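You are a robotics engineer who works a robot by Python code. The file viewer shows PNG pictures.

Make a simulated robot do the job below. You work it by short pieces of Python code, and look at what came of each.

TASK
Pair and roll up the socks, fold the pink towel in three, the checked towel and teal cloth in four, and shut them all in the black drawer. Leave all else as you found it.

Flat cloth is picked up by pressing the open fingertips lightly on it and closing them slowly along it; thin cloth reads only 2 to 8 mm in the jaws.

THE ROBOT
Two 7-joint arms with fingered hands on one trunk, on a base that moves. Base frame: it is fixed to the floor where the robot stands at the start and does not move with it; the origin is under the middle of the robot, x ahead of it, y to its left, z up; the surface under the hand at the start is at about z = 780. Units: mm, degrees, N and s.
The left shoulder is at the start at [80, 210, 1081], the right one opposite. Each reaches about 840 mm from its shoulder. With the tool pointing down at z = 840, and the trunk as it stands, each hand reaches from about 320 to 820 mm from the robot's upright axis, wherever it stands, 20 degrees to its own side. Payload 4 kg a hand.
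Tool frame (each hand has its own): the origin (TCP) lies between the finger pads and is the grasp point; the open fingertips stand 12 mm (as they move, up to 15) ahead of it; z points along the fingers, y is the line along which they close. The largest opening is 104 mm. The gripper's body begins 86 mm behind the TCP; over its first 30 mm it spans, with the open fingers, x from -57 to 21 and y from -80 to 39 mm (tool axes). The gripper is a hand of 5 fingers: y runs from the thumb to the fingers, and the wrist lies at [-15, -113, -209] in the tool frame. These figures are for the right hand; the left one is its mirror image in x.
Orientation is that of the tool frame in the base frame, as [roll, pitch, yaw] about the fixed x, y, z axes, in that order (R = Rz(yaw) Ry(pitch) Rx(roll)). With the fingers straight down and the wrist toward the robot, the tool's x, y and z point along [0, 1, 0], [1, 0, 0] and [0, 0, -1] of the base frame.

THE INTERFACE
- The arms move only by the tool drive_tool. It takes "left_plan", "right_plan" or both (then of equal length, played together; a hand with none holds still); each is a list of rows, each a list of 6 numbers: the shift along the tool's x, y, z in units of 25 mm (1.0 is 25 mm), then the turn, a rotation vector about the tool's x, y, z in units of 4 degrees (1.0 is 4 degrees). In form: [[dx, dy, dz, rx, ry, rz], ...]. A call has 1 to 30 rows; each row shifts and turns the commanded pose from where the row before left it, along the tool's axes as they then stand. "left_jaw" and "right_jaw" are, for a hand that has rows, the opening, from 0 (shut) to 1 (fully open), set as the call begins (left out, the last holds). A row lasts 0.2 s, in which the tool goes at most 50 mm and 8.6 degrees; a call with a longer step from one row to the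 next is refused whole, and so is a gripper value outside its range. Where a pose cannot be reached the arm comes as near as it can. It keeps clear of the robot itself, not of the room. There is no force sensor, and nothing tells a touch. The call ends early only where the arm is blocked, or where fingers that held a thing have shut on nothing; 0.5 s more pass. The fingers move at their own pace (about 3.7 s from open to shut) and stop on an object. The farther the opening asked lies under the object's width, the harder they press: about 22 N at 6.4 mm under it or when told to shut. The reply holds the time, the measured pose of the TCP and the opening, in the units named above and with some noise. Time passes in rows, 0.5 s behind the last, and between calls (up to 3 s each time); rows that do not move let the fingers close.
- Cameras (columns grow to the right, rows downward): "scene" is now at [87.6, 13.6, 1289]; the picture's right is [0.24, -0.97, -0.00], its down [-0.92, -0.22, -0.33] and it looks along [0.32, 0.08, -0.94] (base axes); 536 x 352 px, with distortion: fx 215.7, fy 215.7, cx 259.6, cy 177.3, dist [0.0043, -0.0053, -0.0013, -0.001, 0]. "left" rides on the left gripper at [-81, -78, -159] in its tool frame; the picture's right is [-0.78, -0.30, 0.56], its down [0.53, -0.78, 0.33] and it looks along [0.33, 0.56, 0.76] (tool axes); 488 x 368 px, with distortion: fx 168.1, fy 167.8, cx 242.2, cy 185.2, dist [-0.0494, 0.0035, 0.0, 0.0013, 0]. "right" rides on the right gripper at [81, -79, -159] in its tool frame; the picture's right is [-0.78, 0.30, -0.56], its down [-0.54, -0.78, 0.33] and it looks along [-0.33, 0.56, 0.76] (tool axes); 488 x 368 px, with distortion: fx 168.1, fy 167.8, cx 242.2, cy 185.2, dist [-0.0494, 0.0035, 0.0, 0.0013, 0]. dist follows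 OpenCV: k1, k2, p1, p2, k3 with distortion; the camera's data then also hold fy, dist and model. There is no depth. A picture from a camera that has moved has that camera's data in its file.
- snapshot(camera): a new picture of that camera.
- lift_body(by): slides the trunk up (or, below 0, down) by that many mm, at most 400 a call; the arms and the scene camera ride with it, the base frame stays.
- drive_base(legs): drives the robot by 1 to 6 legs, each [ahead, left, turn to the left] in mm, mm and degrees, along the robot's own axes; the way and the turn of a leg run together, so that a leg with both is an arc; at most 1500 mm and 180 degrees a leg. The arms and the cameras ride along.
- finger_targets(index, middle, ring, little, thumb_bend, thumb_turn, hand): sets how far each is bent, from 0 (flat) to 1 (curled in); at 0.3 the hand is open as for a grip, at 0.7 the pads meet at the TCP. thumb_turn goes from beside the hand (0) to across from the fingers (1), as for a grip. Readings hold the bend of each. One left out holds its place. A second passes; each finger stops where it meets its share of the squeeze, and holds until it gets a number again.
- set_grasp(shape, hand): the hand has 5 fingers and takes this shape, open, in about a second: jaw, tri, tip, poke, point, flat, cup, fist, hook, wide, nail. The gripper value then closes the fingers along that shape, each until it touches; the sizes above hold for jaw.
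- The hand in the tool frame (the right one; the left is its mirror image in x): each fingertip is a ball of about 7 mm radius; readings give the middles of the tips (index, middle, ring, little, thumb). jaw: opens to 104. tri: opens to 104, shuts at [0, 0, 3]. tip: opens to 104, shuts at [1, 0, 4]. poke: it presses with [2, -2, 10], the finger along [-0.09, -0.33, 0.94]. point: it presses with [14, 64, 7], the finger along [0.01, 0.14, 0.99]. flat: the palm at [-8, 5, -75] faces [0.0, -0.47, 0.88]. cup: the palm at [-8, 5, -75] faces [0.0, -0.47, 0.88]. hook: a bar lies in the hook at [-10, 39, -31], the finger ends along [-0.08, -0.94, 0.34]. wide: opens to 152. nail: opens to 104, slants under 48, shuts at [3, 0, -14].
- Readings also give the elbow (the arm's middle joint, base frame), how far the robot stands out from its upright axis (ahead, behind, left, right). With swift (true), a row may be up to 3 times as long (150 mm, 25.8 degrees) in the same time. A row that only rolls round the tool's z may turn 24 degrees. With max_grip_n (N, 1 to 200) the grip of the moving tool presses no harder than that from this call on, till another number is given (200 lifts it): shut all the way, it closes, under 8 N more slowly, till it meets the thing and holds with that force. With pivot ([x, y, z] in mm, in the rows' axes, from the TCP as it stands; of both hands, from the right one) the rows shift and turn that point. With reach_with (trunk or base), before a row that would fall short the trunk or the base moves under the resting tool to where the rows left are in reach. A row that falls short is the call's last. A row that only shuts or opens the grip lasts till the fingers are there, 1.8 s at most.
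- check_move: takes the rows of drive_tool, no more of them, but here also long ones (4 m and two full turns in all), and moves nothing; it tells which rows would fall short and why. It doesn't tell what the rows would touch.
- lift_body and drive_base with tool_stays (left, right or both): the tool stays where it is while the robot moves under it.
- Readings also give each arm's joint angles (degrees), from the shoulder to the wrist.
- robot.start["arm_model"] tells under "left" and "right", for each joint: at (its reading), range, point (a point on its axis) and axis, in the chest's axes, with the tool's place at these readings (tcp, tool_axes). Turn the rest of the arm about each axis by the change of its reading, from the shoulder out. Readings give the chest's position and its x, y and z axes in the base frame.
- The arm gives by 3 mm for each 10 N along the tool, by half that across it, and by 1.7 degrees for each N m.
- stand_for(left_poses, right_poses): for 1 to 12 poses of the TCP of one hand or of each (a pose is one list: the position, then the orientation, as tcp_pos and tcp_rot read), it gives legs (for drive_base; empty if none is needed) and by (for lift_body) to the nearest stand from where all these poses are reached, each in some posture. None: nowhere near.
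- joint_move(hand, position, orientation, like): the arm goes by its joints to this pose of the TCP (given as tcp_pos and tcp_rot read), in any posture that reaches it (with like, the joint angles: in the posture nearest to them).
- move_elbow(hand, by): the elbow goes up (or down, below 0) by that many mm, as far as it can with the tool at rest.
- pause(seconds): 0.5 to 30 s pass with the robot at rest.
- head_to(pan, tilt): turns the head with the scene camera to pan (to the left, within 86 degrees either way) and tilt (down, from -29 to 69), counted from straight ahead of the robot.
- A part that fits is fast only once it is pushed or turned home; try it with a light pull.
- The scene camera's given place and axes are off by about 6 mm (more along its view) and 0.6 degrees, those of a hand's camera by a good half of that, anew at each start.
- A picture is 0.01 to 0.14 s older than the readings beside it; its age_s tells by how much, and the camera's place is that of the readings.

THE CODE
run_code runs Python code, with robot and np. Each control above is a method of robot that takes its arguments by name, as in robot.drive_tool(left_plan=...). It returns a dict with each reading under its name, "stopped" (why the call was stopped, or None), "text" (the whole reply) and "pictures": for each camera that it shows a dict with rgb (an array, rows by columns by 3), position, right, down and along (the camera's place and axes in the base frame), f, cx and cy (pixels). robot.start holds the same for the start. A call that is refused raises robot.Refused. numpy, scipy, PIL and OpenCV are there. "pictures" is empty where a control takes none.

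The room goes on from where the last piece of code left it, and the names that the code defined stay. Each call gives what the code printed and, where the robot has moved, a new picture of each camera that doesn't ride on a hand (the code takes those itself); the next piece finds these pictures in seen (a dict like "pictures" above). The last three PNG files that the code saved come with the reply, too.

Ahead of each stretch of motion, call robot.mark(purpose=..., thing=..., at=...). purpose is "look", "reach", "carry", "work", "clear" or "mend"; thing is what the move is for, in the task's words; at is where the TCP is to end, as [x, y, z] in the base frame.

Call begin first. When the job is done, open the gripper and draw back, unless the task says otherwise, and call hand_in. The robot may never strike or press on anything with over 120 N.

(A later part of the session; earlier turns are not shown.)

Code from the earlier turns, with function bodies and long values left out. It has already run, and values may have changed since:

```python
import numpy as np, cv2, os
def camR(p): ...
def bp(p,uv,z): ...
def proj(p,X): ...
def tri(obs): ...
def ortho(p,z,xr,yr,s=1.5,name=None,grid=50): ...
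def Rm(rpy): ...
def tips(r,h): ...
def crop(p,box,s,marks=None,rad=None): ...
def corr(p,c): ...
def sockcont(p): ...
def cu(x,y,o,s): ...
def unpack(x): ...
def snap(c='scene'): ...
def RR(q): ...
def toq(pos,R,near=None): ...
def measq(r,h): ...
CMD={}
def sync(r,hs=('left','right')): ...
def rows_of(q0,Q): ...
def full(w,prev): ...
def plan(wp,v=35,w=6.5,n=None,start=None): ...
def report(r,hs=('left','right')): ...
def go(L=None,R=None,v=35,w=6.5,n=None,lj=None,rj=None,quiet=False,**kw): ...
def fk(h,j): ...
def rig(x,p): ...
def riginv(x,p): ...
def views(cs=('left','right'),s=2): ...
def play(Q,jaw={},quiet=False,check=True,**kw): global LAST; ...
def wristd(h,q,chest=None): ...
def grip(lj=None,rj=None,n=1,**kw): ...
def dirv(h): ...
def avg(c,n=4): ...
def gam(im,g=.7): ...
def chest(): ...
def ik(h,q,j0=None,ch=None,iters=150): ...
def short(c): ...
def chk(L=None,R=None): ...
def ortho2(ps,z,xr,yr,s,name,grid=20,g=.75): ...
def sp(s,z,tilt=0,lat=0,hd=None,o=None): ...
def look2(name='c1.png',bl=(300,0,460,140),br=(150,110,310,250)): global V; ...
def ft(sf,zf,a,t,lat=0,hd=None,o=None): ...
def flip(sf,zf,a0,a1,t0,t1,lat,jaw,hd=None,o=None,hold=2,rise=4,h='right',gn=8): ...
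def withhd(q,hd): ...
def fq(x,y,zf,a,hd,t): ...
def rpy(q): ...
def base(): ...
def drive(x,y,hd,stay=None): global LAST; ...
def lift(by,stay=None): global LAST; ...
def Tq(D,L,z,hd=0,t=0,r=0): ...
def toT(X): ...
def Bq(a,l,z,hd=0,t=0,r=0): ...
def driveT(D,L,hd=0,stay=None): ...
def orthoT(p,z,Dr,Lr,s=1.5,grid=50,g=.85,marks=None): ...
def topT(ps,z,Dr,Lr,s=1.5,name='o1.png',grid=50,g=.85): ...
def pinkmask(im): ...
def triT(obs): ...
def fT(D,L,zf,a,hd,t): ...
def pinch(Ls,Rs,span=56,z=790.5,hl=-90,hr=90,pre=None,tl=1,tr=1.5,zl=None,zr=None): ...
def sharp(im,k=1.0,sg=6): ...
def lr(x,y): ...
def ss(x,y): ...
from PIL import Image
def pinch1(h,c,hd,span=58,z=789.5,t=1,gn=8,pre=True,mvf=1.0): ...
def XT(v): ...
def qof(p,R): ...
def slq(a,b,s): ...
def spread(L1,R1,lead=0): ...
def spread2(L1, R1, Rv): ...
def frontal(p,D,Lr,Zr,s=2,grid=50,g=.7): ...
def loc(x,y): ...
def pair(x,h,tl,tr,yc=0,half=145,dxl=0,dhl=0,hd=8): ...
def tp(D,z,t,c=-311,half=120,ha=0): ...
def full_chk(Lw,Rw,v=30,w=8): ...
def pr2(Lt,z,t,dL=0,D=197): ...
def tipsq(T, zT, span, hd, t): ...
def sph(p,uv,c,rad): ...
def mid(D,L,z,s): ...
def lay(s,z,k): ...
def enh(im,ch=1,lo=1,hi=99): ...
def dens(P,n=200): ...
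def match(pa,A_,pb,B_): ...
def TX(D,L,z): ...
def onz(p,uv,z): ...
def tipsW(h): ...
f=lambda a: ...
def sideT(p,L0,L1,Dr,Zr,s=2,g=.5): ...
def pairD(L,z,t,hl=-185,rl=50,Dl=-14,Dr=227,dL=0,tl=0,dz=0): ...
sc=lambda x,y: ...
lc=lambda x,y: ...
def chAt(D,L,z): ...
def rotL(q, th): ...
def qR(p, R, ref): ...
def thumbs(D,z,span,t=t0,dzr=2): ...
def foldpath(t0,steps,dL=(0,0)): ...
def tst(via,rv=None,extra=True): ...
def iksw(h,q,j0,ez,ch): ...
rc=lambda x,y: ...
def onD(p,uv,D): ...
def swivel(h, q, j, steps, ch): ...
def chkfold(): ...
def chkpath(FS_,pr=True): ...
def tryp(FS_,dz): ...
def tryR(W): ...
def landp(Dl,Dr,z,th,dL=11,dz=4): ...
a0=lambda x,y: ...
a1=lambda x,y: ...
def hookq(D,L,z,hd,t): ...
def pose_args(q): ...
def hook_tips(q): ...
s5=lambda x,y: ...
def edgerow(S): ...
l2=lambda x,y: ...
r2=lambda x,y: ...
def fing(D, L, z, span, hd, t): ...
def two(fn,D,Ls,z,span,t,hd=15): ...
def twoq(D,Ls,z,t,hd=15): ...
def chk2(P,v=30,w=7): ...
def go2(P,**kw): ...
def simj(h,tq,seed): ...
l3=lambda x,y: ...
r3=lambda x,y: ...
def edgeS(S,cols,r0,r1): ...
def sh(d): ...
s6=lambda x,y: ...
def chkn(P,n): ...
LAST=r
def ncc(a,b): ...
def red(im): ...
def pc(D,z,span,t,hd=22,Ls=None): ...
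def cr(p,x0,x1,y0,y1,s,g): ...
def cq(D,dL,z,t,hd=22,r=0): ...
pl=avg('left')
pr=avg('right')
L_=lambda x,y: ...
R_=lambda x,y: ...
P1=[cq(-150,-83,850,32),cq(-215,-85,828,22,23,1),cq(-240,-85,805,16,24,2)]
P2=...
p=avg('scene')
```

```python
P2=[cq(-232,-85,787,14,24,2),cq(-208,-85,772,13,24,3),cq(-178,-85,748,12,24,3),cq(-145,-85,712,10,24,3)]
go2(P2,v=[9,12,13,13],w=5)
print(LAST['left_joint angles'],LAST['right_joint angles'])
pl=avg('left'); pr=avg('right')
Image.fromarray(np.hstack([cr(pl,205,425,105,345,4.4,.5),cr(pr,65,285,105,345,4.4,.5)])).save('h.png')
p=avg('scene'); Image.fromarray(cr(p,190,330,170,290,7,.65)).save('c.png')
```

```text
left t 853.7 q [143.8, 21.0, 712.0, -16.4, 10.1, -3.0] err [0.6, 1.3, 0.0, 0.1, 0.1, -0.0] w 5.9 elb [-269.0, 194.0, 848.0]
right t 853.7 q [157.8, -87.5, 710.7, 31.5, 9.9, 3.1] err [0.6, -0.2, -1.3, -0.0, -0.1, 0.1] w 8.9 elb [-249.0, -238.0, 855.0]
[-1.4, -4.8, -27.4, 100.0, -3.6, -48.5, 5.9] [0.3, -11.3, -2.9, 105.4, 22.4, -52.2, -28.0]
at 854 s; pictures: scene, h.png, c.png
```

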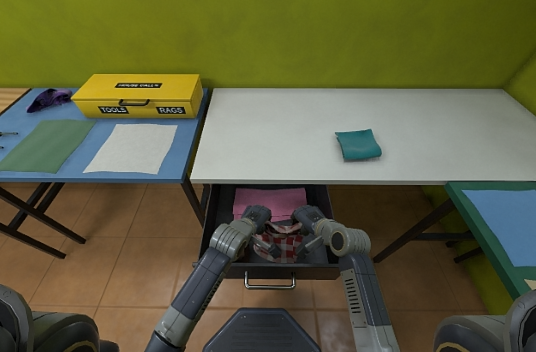

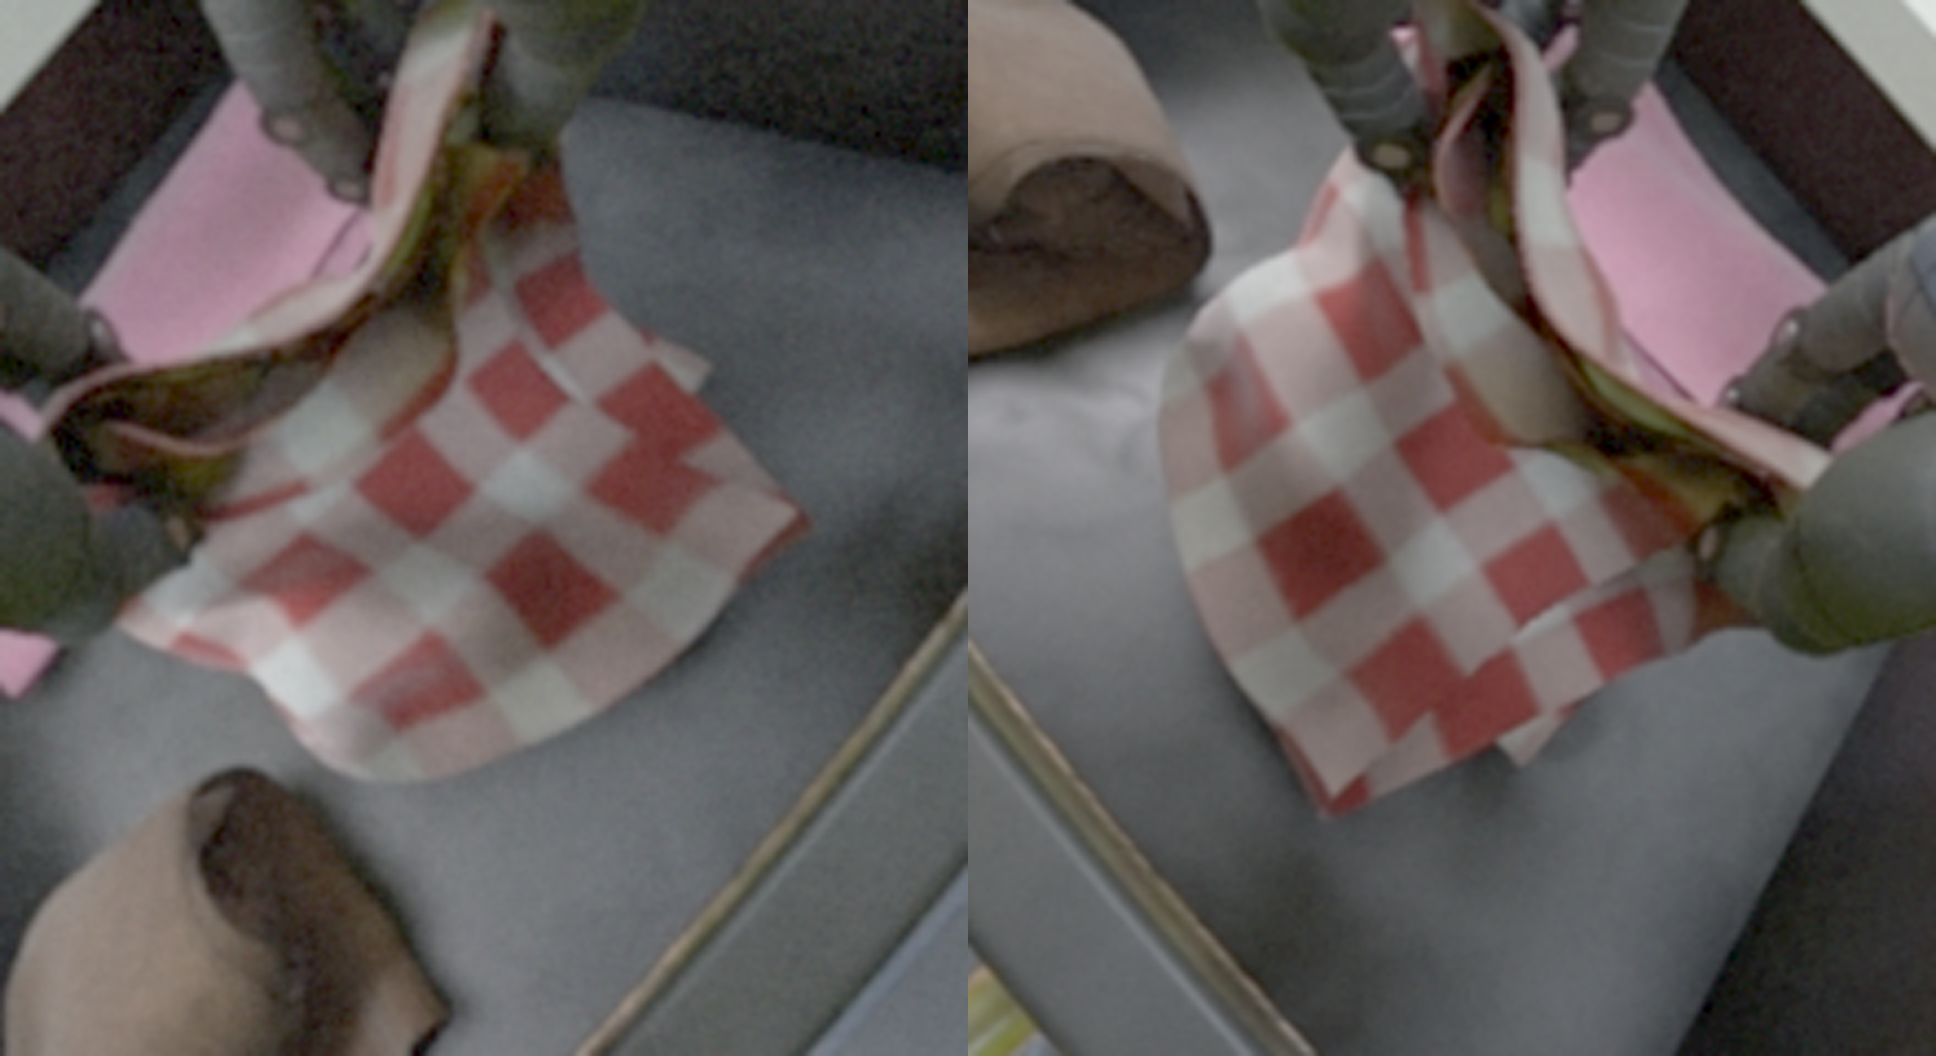

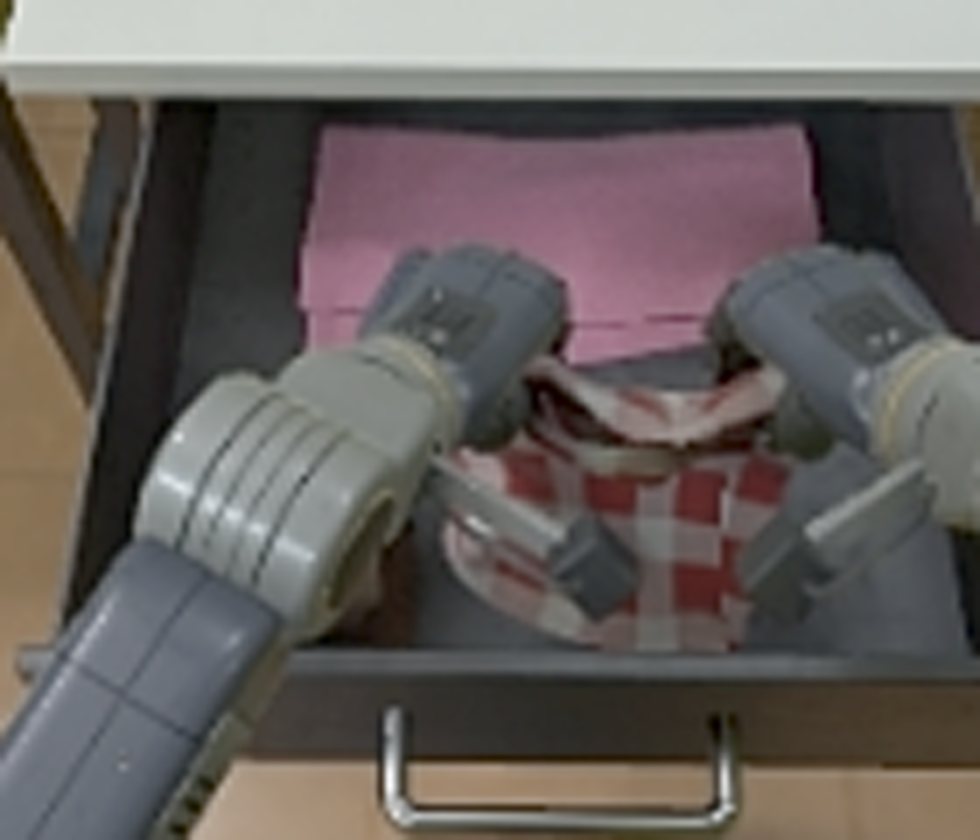

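```python
topT([pl,pr],620,(-290,-60),(-140,130),s=3.3,g=.5)
L_=lambda x,y:(205+x/4.4,105+y/4.4); R_=lambda x,y:(65+(x-968)/4.4,105+y/4.4)
for n,a,b in [('tail corner',(808,520),(1330,818)),('under corner',(712,362),(1522,767))]:
    print(n,triT([(pl,L_(*a)),(pr,R_(*b))]))
```

```text
tail corner (array([-237.1,  -64.5,  613.1]), array([0.3, 0.3]))
under corner (array([-195. ,  -92.7,  616.9]), array([0.1, 0.1]))
at 854 s; pictures: o1.png
```

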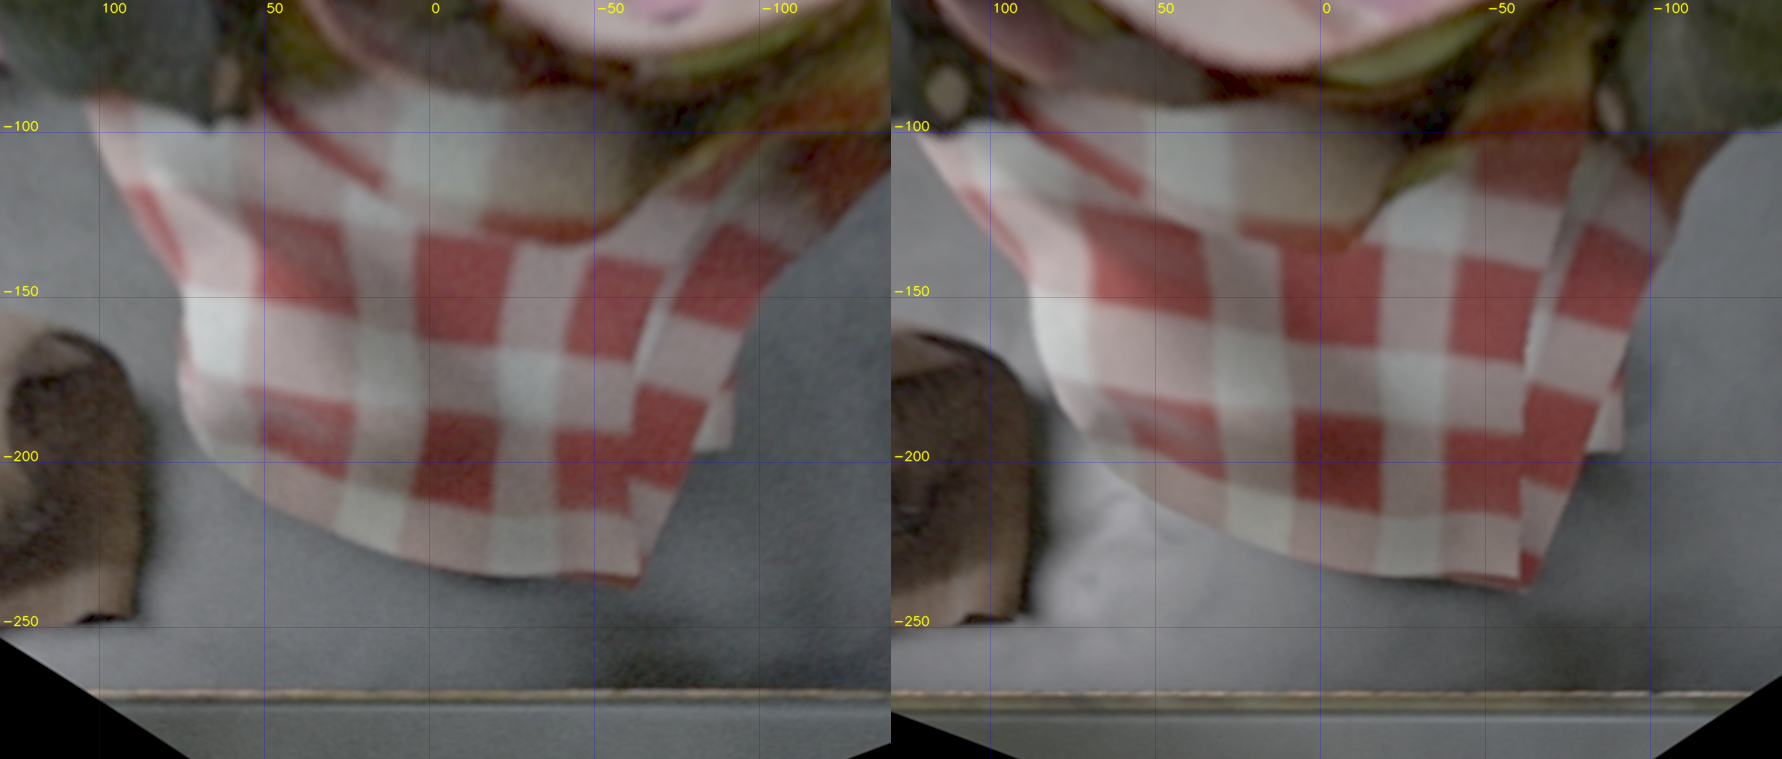

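```python
P3=[cq(-115,-85,680,8,24,3),cq(-88,-85,653,5,25,4),cq(-70,-85,640,1,25,5)]
print(chk2(P3,12,5))
go2(P3,v=[13,12,9],w=5)
print(LAST['left_joint angles'],LAST['right_joint angles'])
pl=avg('left'); pr=avg('right')
Image.fromarray(np.hstack([cr(pl,205,445,105,365,4,.5),cr(pr,45,285,105,365,4,.5)])).save('h.png')
p=avg('scene'); Image.fromarray(cr(p,190,330,170,290,7,.65)).save('c.png')
topT([pl,pr],622,(-290,40),(-160,130),s=3,g=.5)
```

```text
9 ['every row is in reach']
True
left t 856.9 q [218.1, 29.6, 639.8, -17.2, 1.2, -4.9] err [0.6, 0.1, -0.2, 0.3, 0.2, 0.1] w 5.9 elb [-167.0, 203.0, 851.0]
right t 856.9 q [231.0, -78.1, 637.6, 32.7, 1.1, 4.7] err [-0.6, -0.6, -2.4, 0.2, 0.1, -0.3] w 7.3 elb [-147.0, -224.9, 846.0]
[-2.4, 14.8, -26.9, 71.9, 9.2, -46.7, 3.8] [-0.2, 8.3, -3.3, 77.5, 21.9, -52.8, -28.3]
at 857 s; pictures: scene, h.png, c.png, o1.png
```

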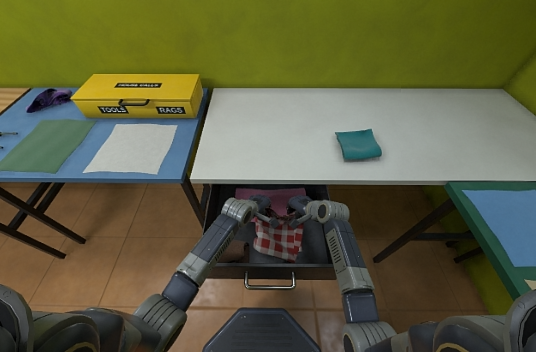

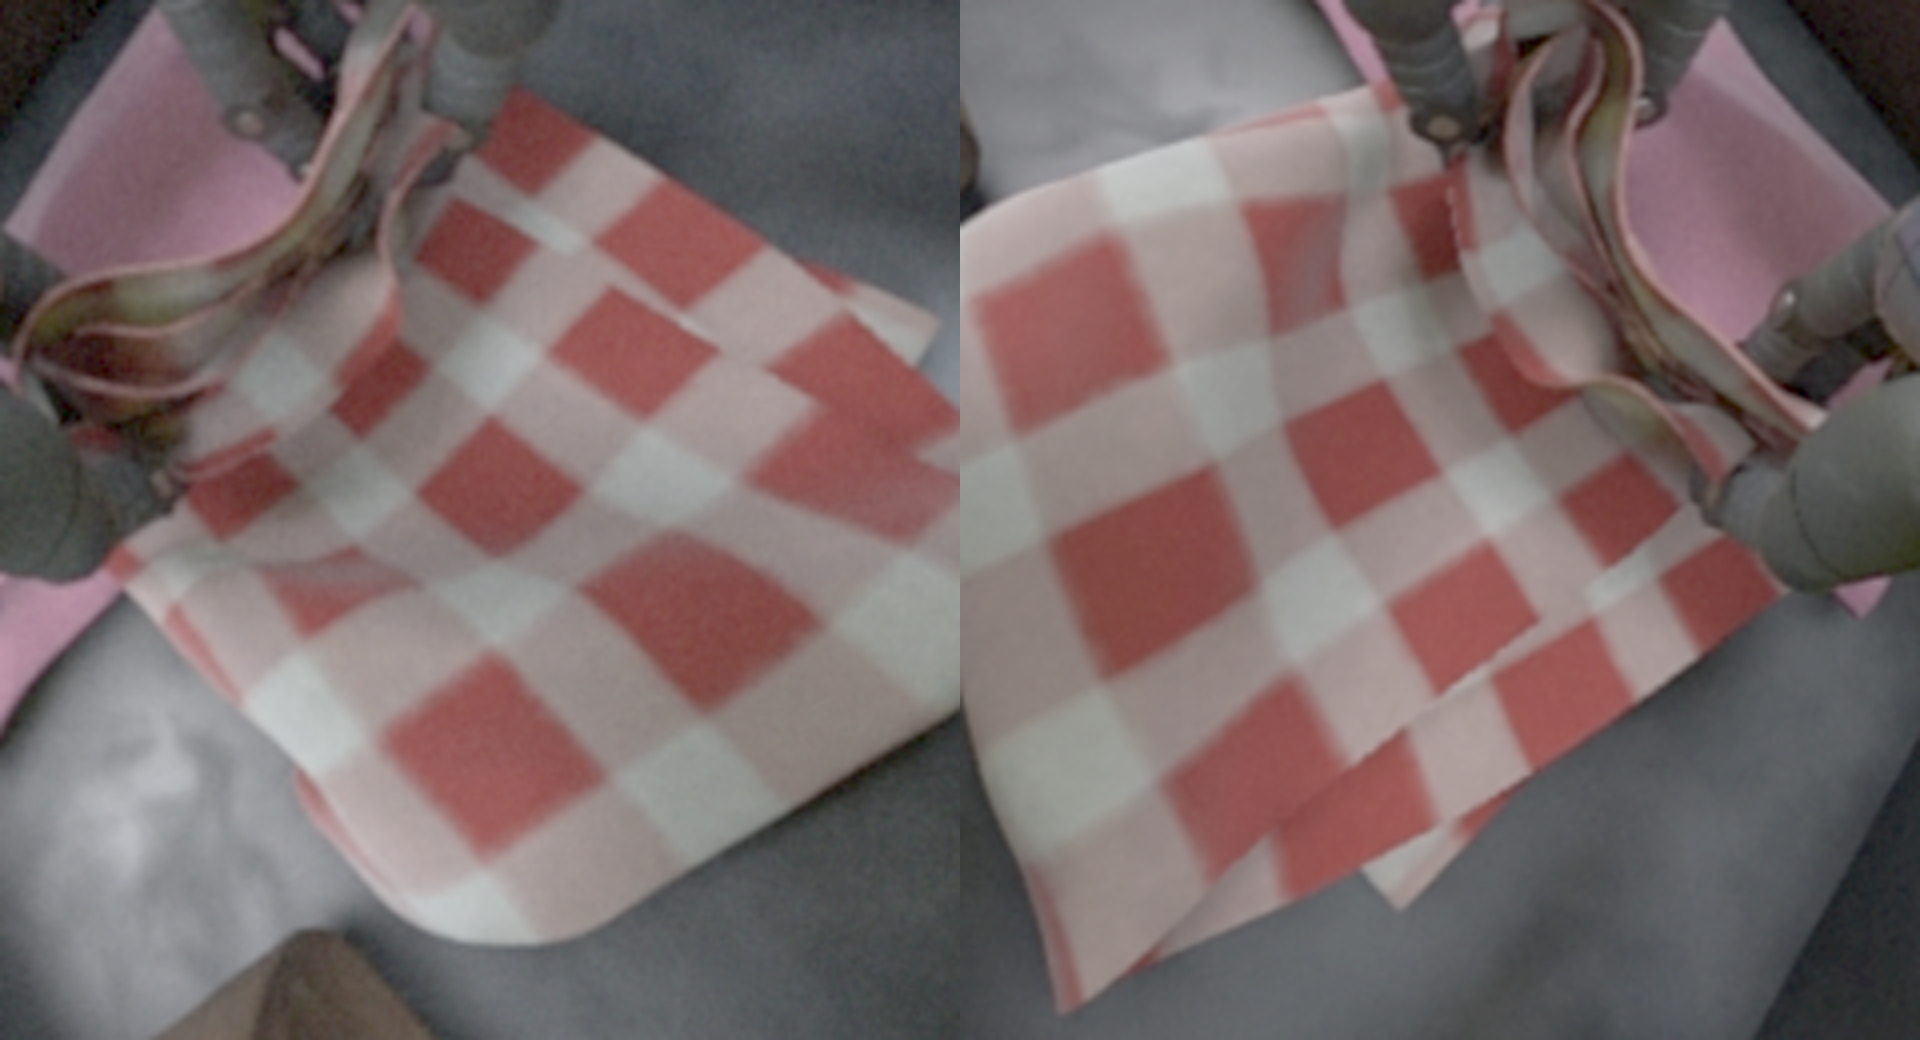

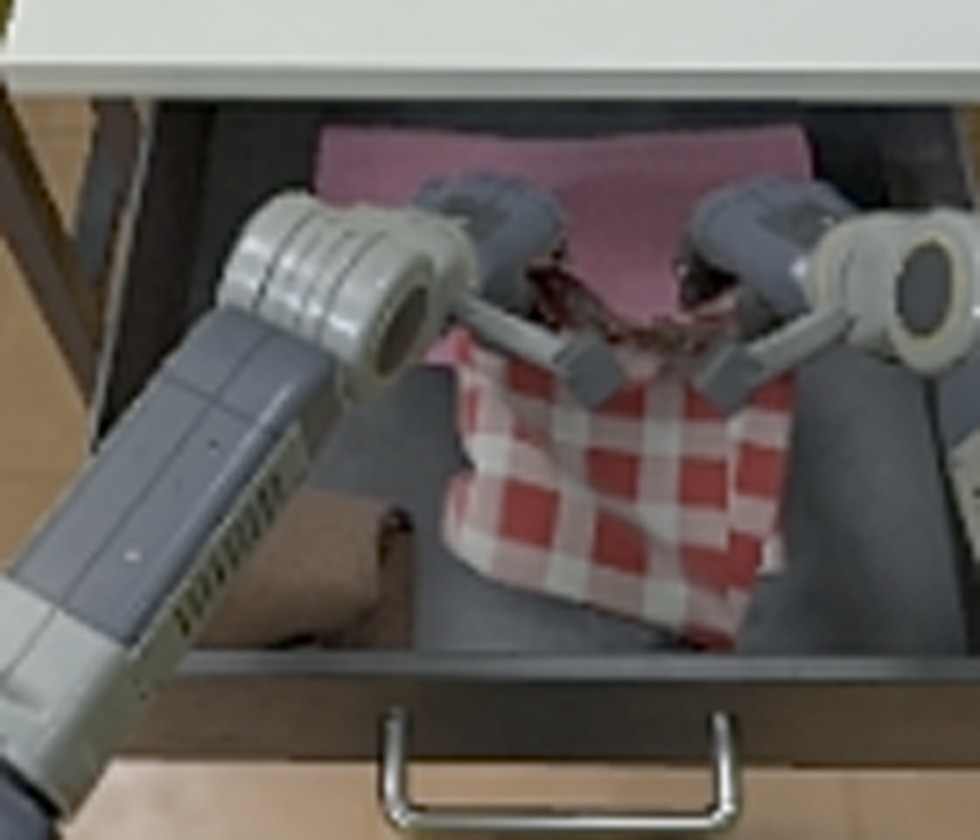

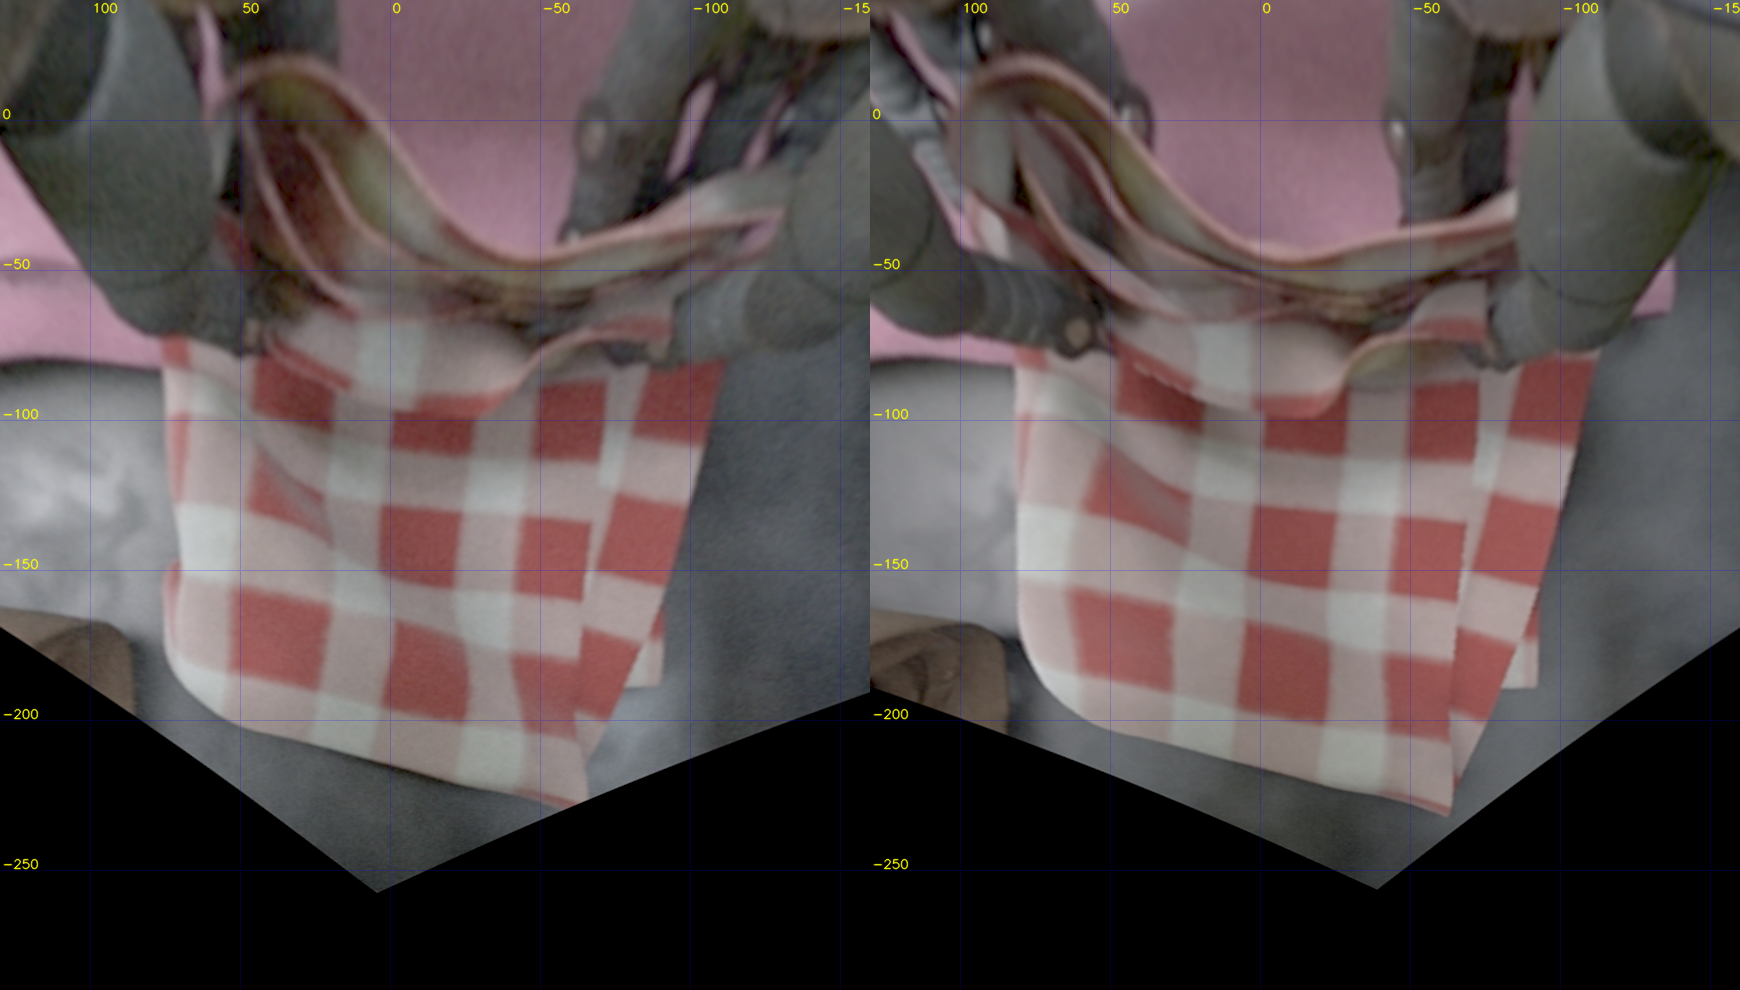

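```python
def thq(D,L,z,span,hd,t,r=0):
    q=Tq(D,L,z,hd,t,r); R=RR(q); q[:3]=q[:3]+R[:,1]*span/2-R[:,2]*3.5; return q
TH_={h:np.r_[toT(tipsW(h)[4]),tipsW(h)[4][2]] for h in ('left','right')}; print(TH_)
def rel(span,t,dz,dD=0,hd=25,r=5,dL=0):
    a,b=TH_['left'],TH_['right']
    return thq(a[0]+dD,a[1]+dL,636+dz,span,-hd,t,-r),thq(b[0]+dD,b[1]-dL,636+dz,span,hd,t,r)
P=[rel(45,6,0,0,23,4),rel(72,12,1,0,21,3,2),rel(92,16,3,-2,19,2,4)]
print(chkn(P,13)); print([np.r_[toT(q[:3]),q[2]].round() for q in P[-1]])
robot.mark(purpose='clear',thing='checked towel',at=P[-1][1][:3].tolist())
go2(P,n=13,lj=78/104,rj=78/104,max_grip_n=200)
for h in ('left','right'): print(h,[np.r_[toT(x),x[2]].round().tolist() for x in tipsW(h)], LAST[h+'_joint angles'])
pl=avg('left'); pr=avg('right')
Image.fromarray(np.hstack([cr(pl,205,445,85,345,4,.5),cr(pr,45,285,85,345,4,.5)])).save('h.png')
topT([pl,pr],626,(-270,60),(-160,130),s=3,g=.5)
```

```text
{'left': array([-77.39707246,  41.6313482 , 637.99964461]), 'right': array([-80.3514559 , -72.54156498, 635.71146734])}
['every row is in reach']
True
[array([-38.,  32., 655.]), array([-41., -63., 655.])]
left t 860.7 q [249.9, 26.6, 654.1, -11.3, 15.8, -2.1] err [0.2, 0.2, -0.9, 0.2, -0.2, -0.1] w 78.9 elb [-186.0, 198.0, 847.0]
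right t 860.7 q [259.8, -68.0, 653.9, 26.6, 15.7, 1.9] err [0.7, -0.6, -1.1, 0.1, -0.3, -0.1] w 76.6 elb [-173.0, -229.0, 845.0]
left [[3.0, 12.0, 664.0], [8.0, 27.0, 662.0], [13.0, 44.0, 665.0], [14.0, 60.0, 678.0], [-80.0, 46.0, 639.0]] [-6.6, 11.0, -24.4, 71.8, -10.0, -30.1, 20.7]
right [[-0.0, -42.0, 663.0], [6.0, -59.0, 662.0], [11.0, -76.0, 666.0], [12.0, -89.0, 678.0], [-83.0, -79.0, 638.0]] [-1.7, 3.4, -3.8, 78.9, 23.6, -32.7, -27.2]
at 861 s; pictures: scene, h.png, o1.png
```

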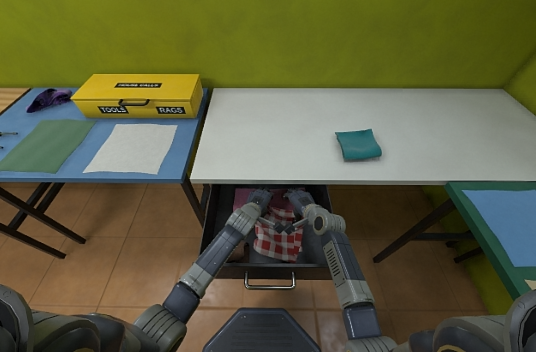

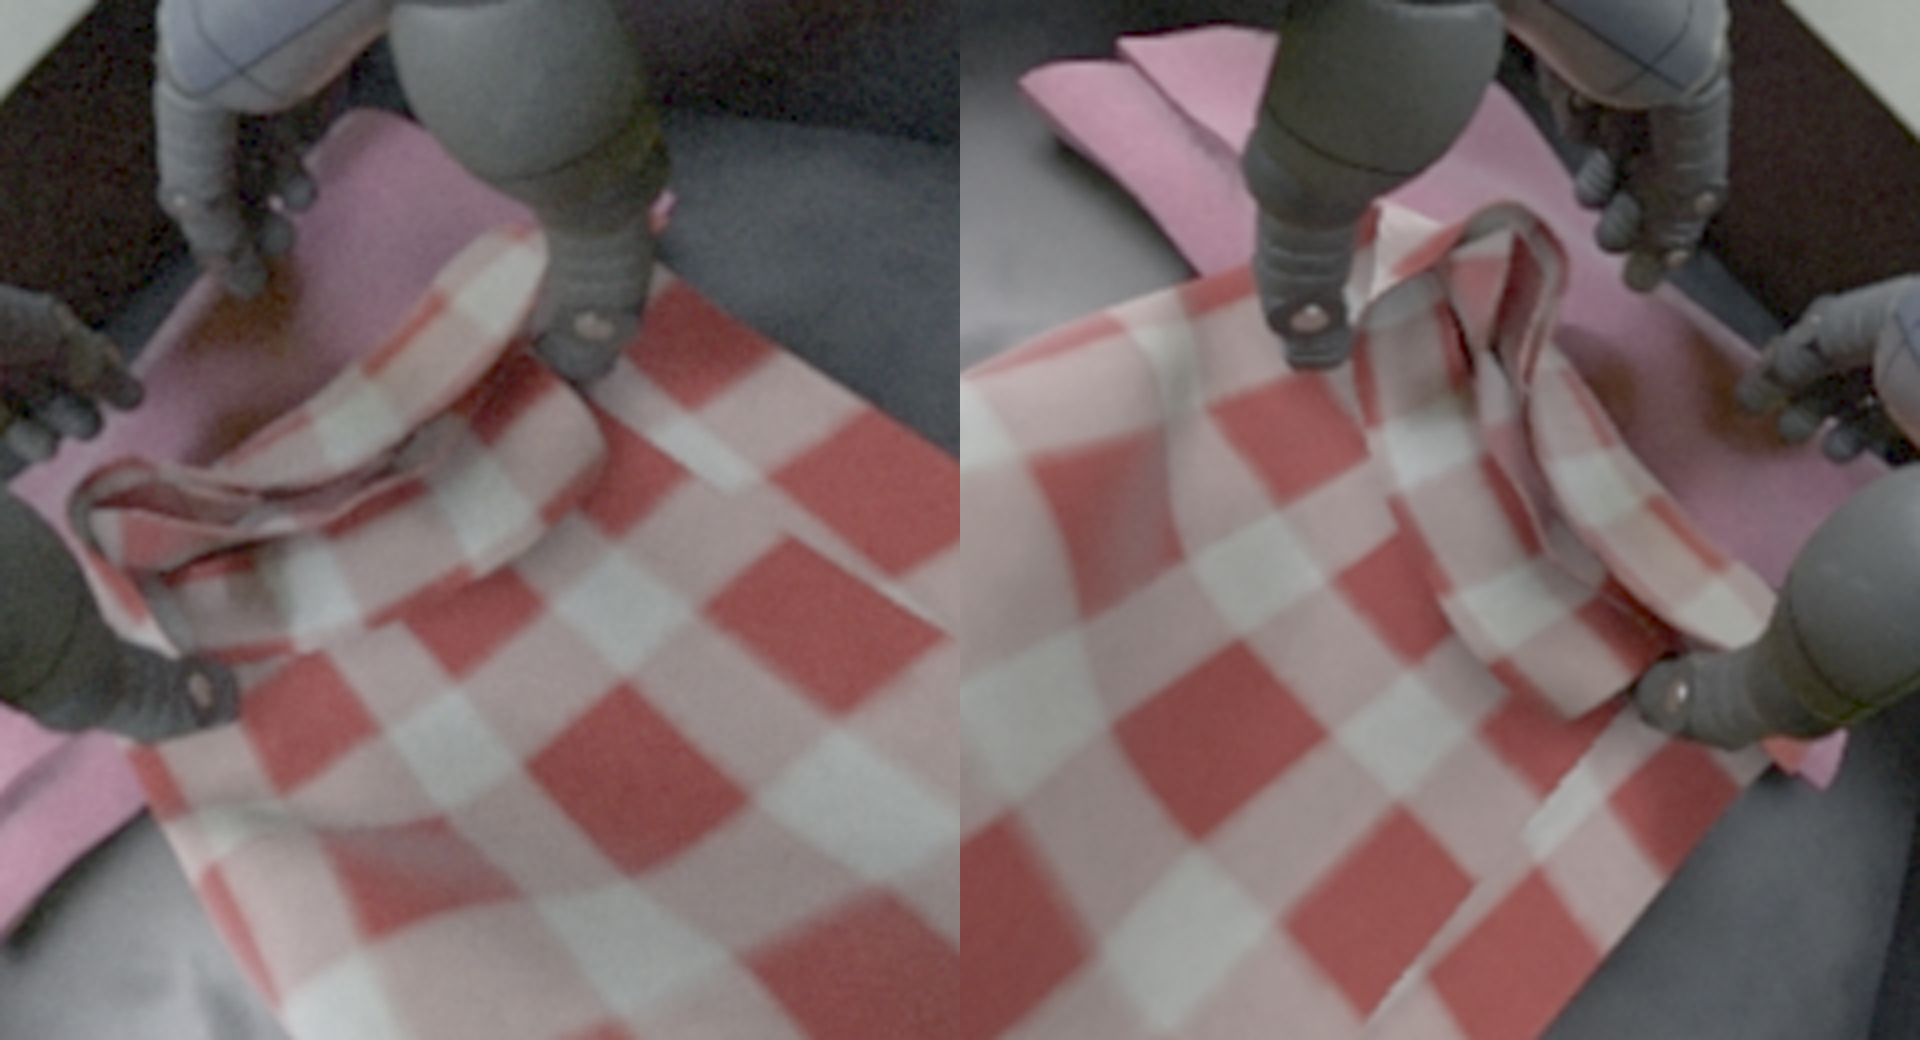

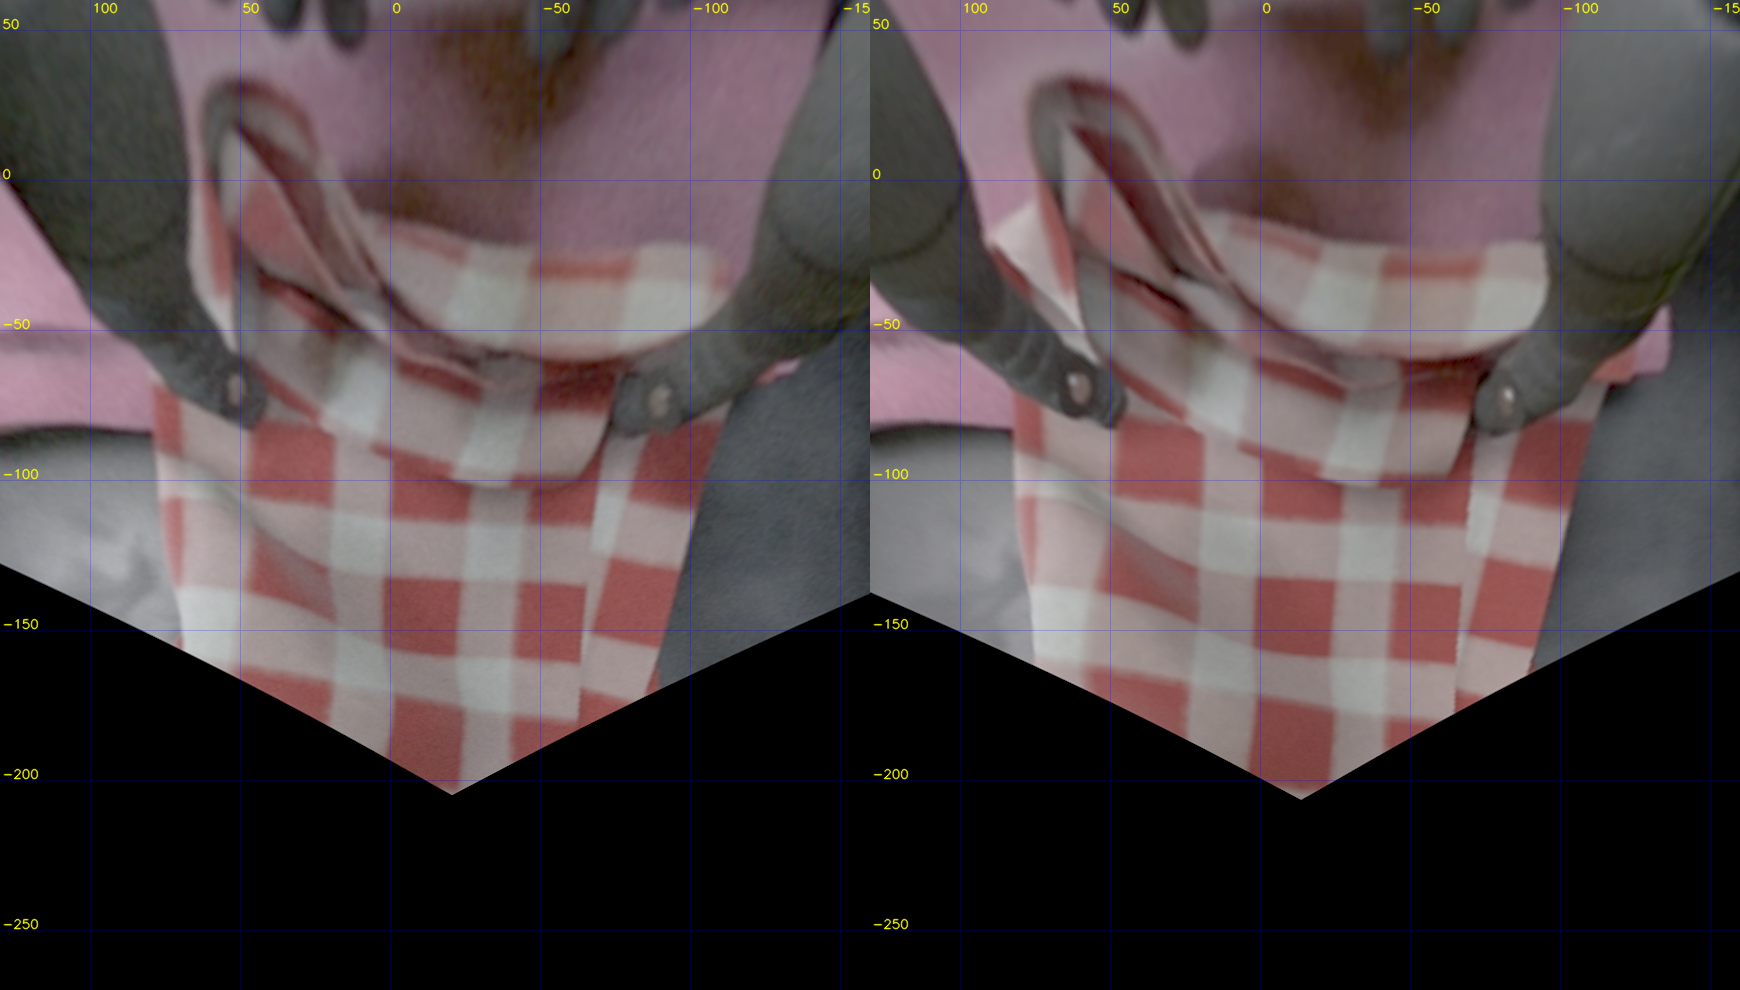

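```python
robot.mark(purpose='mend',thing='checked towel',at=CMD['right'][:3].tolist())
r=robot.finger_targets(thumb_bend=0.82,hand='left'); r=robot.finger_targets(thumb_bend=0.82,hand='right'); LAST=r
print(r['left_bend'],r['right_bend'])
a,b=[np.r_[toT(CMD[h][:3]),CMD[h][2]] for h in ('left','right')]
go2([(Tq(-34,a[1],651,-19,17,-2),Tq(-35,b[1],651,19,17,2))],n=5)
for h in ('left','right'): print(h,[np.r_[toT(x),x[2]].round().tolist() for x in tipsW(h)], LAST[h+'_bend'])
pl=avg('left'); pr=avg('right')
Image.fromarray(np.hstack([cr(pl,205,445,85,345,4,.5),cr(pr,45,285,85,345,4,.5)])).save('h.png')
topT([pl,pr],626,(-200,60),(-160,130),s=3,g=.5)
```

```text
[0.4, 0.4, 0.4, 0.41, 0.84, 1.0] [0.4, 0.4, 0.4, 0.4, 0.82, 1.0]
left t 864.7 q [255.2, 27.9, 650.4, -11.4, 17.0, -2.0] err [1.0, 0.9, -0.6, 0.1, -0.0, 0.0] w 19.1 elb [-185.0, 198.0, 848.0]
right t 864.7 q [265.4, -68.0, 649.3, 26.6, 16.6, 1.7] err [-0.1, -1.4, -1.7, 0.1, -0.4, -0.3] w 19.8 elb [-169.0, -228.0, 845.0]
left [[8.0, 12.0, 661.0], [13.0, 27.0, 659.0], [18.0, 45.0, 663.0], [19.0, 61.0, 676.0], [-25.0, 22.0, 662.0]] [0.4, 0.4, 0.4, 0.41, 0.84, 1.0]
right [[5.0, -43.0, 659.0], [11.0, -60.0, 658.0], [16.0, -76.0, 662.0], [18.0, -90.0, 675.0], [-28.0, -53.0, 660.0]] [0.4, 0.4, 0.4, 0.4, 0.83, 1.0]
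at 865 s; pictures: scene, h.png, o1.png
```

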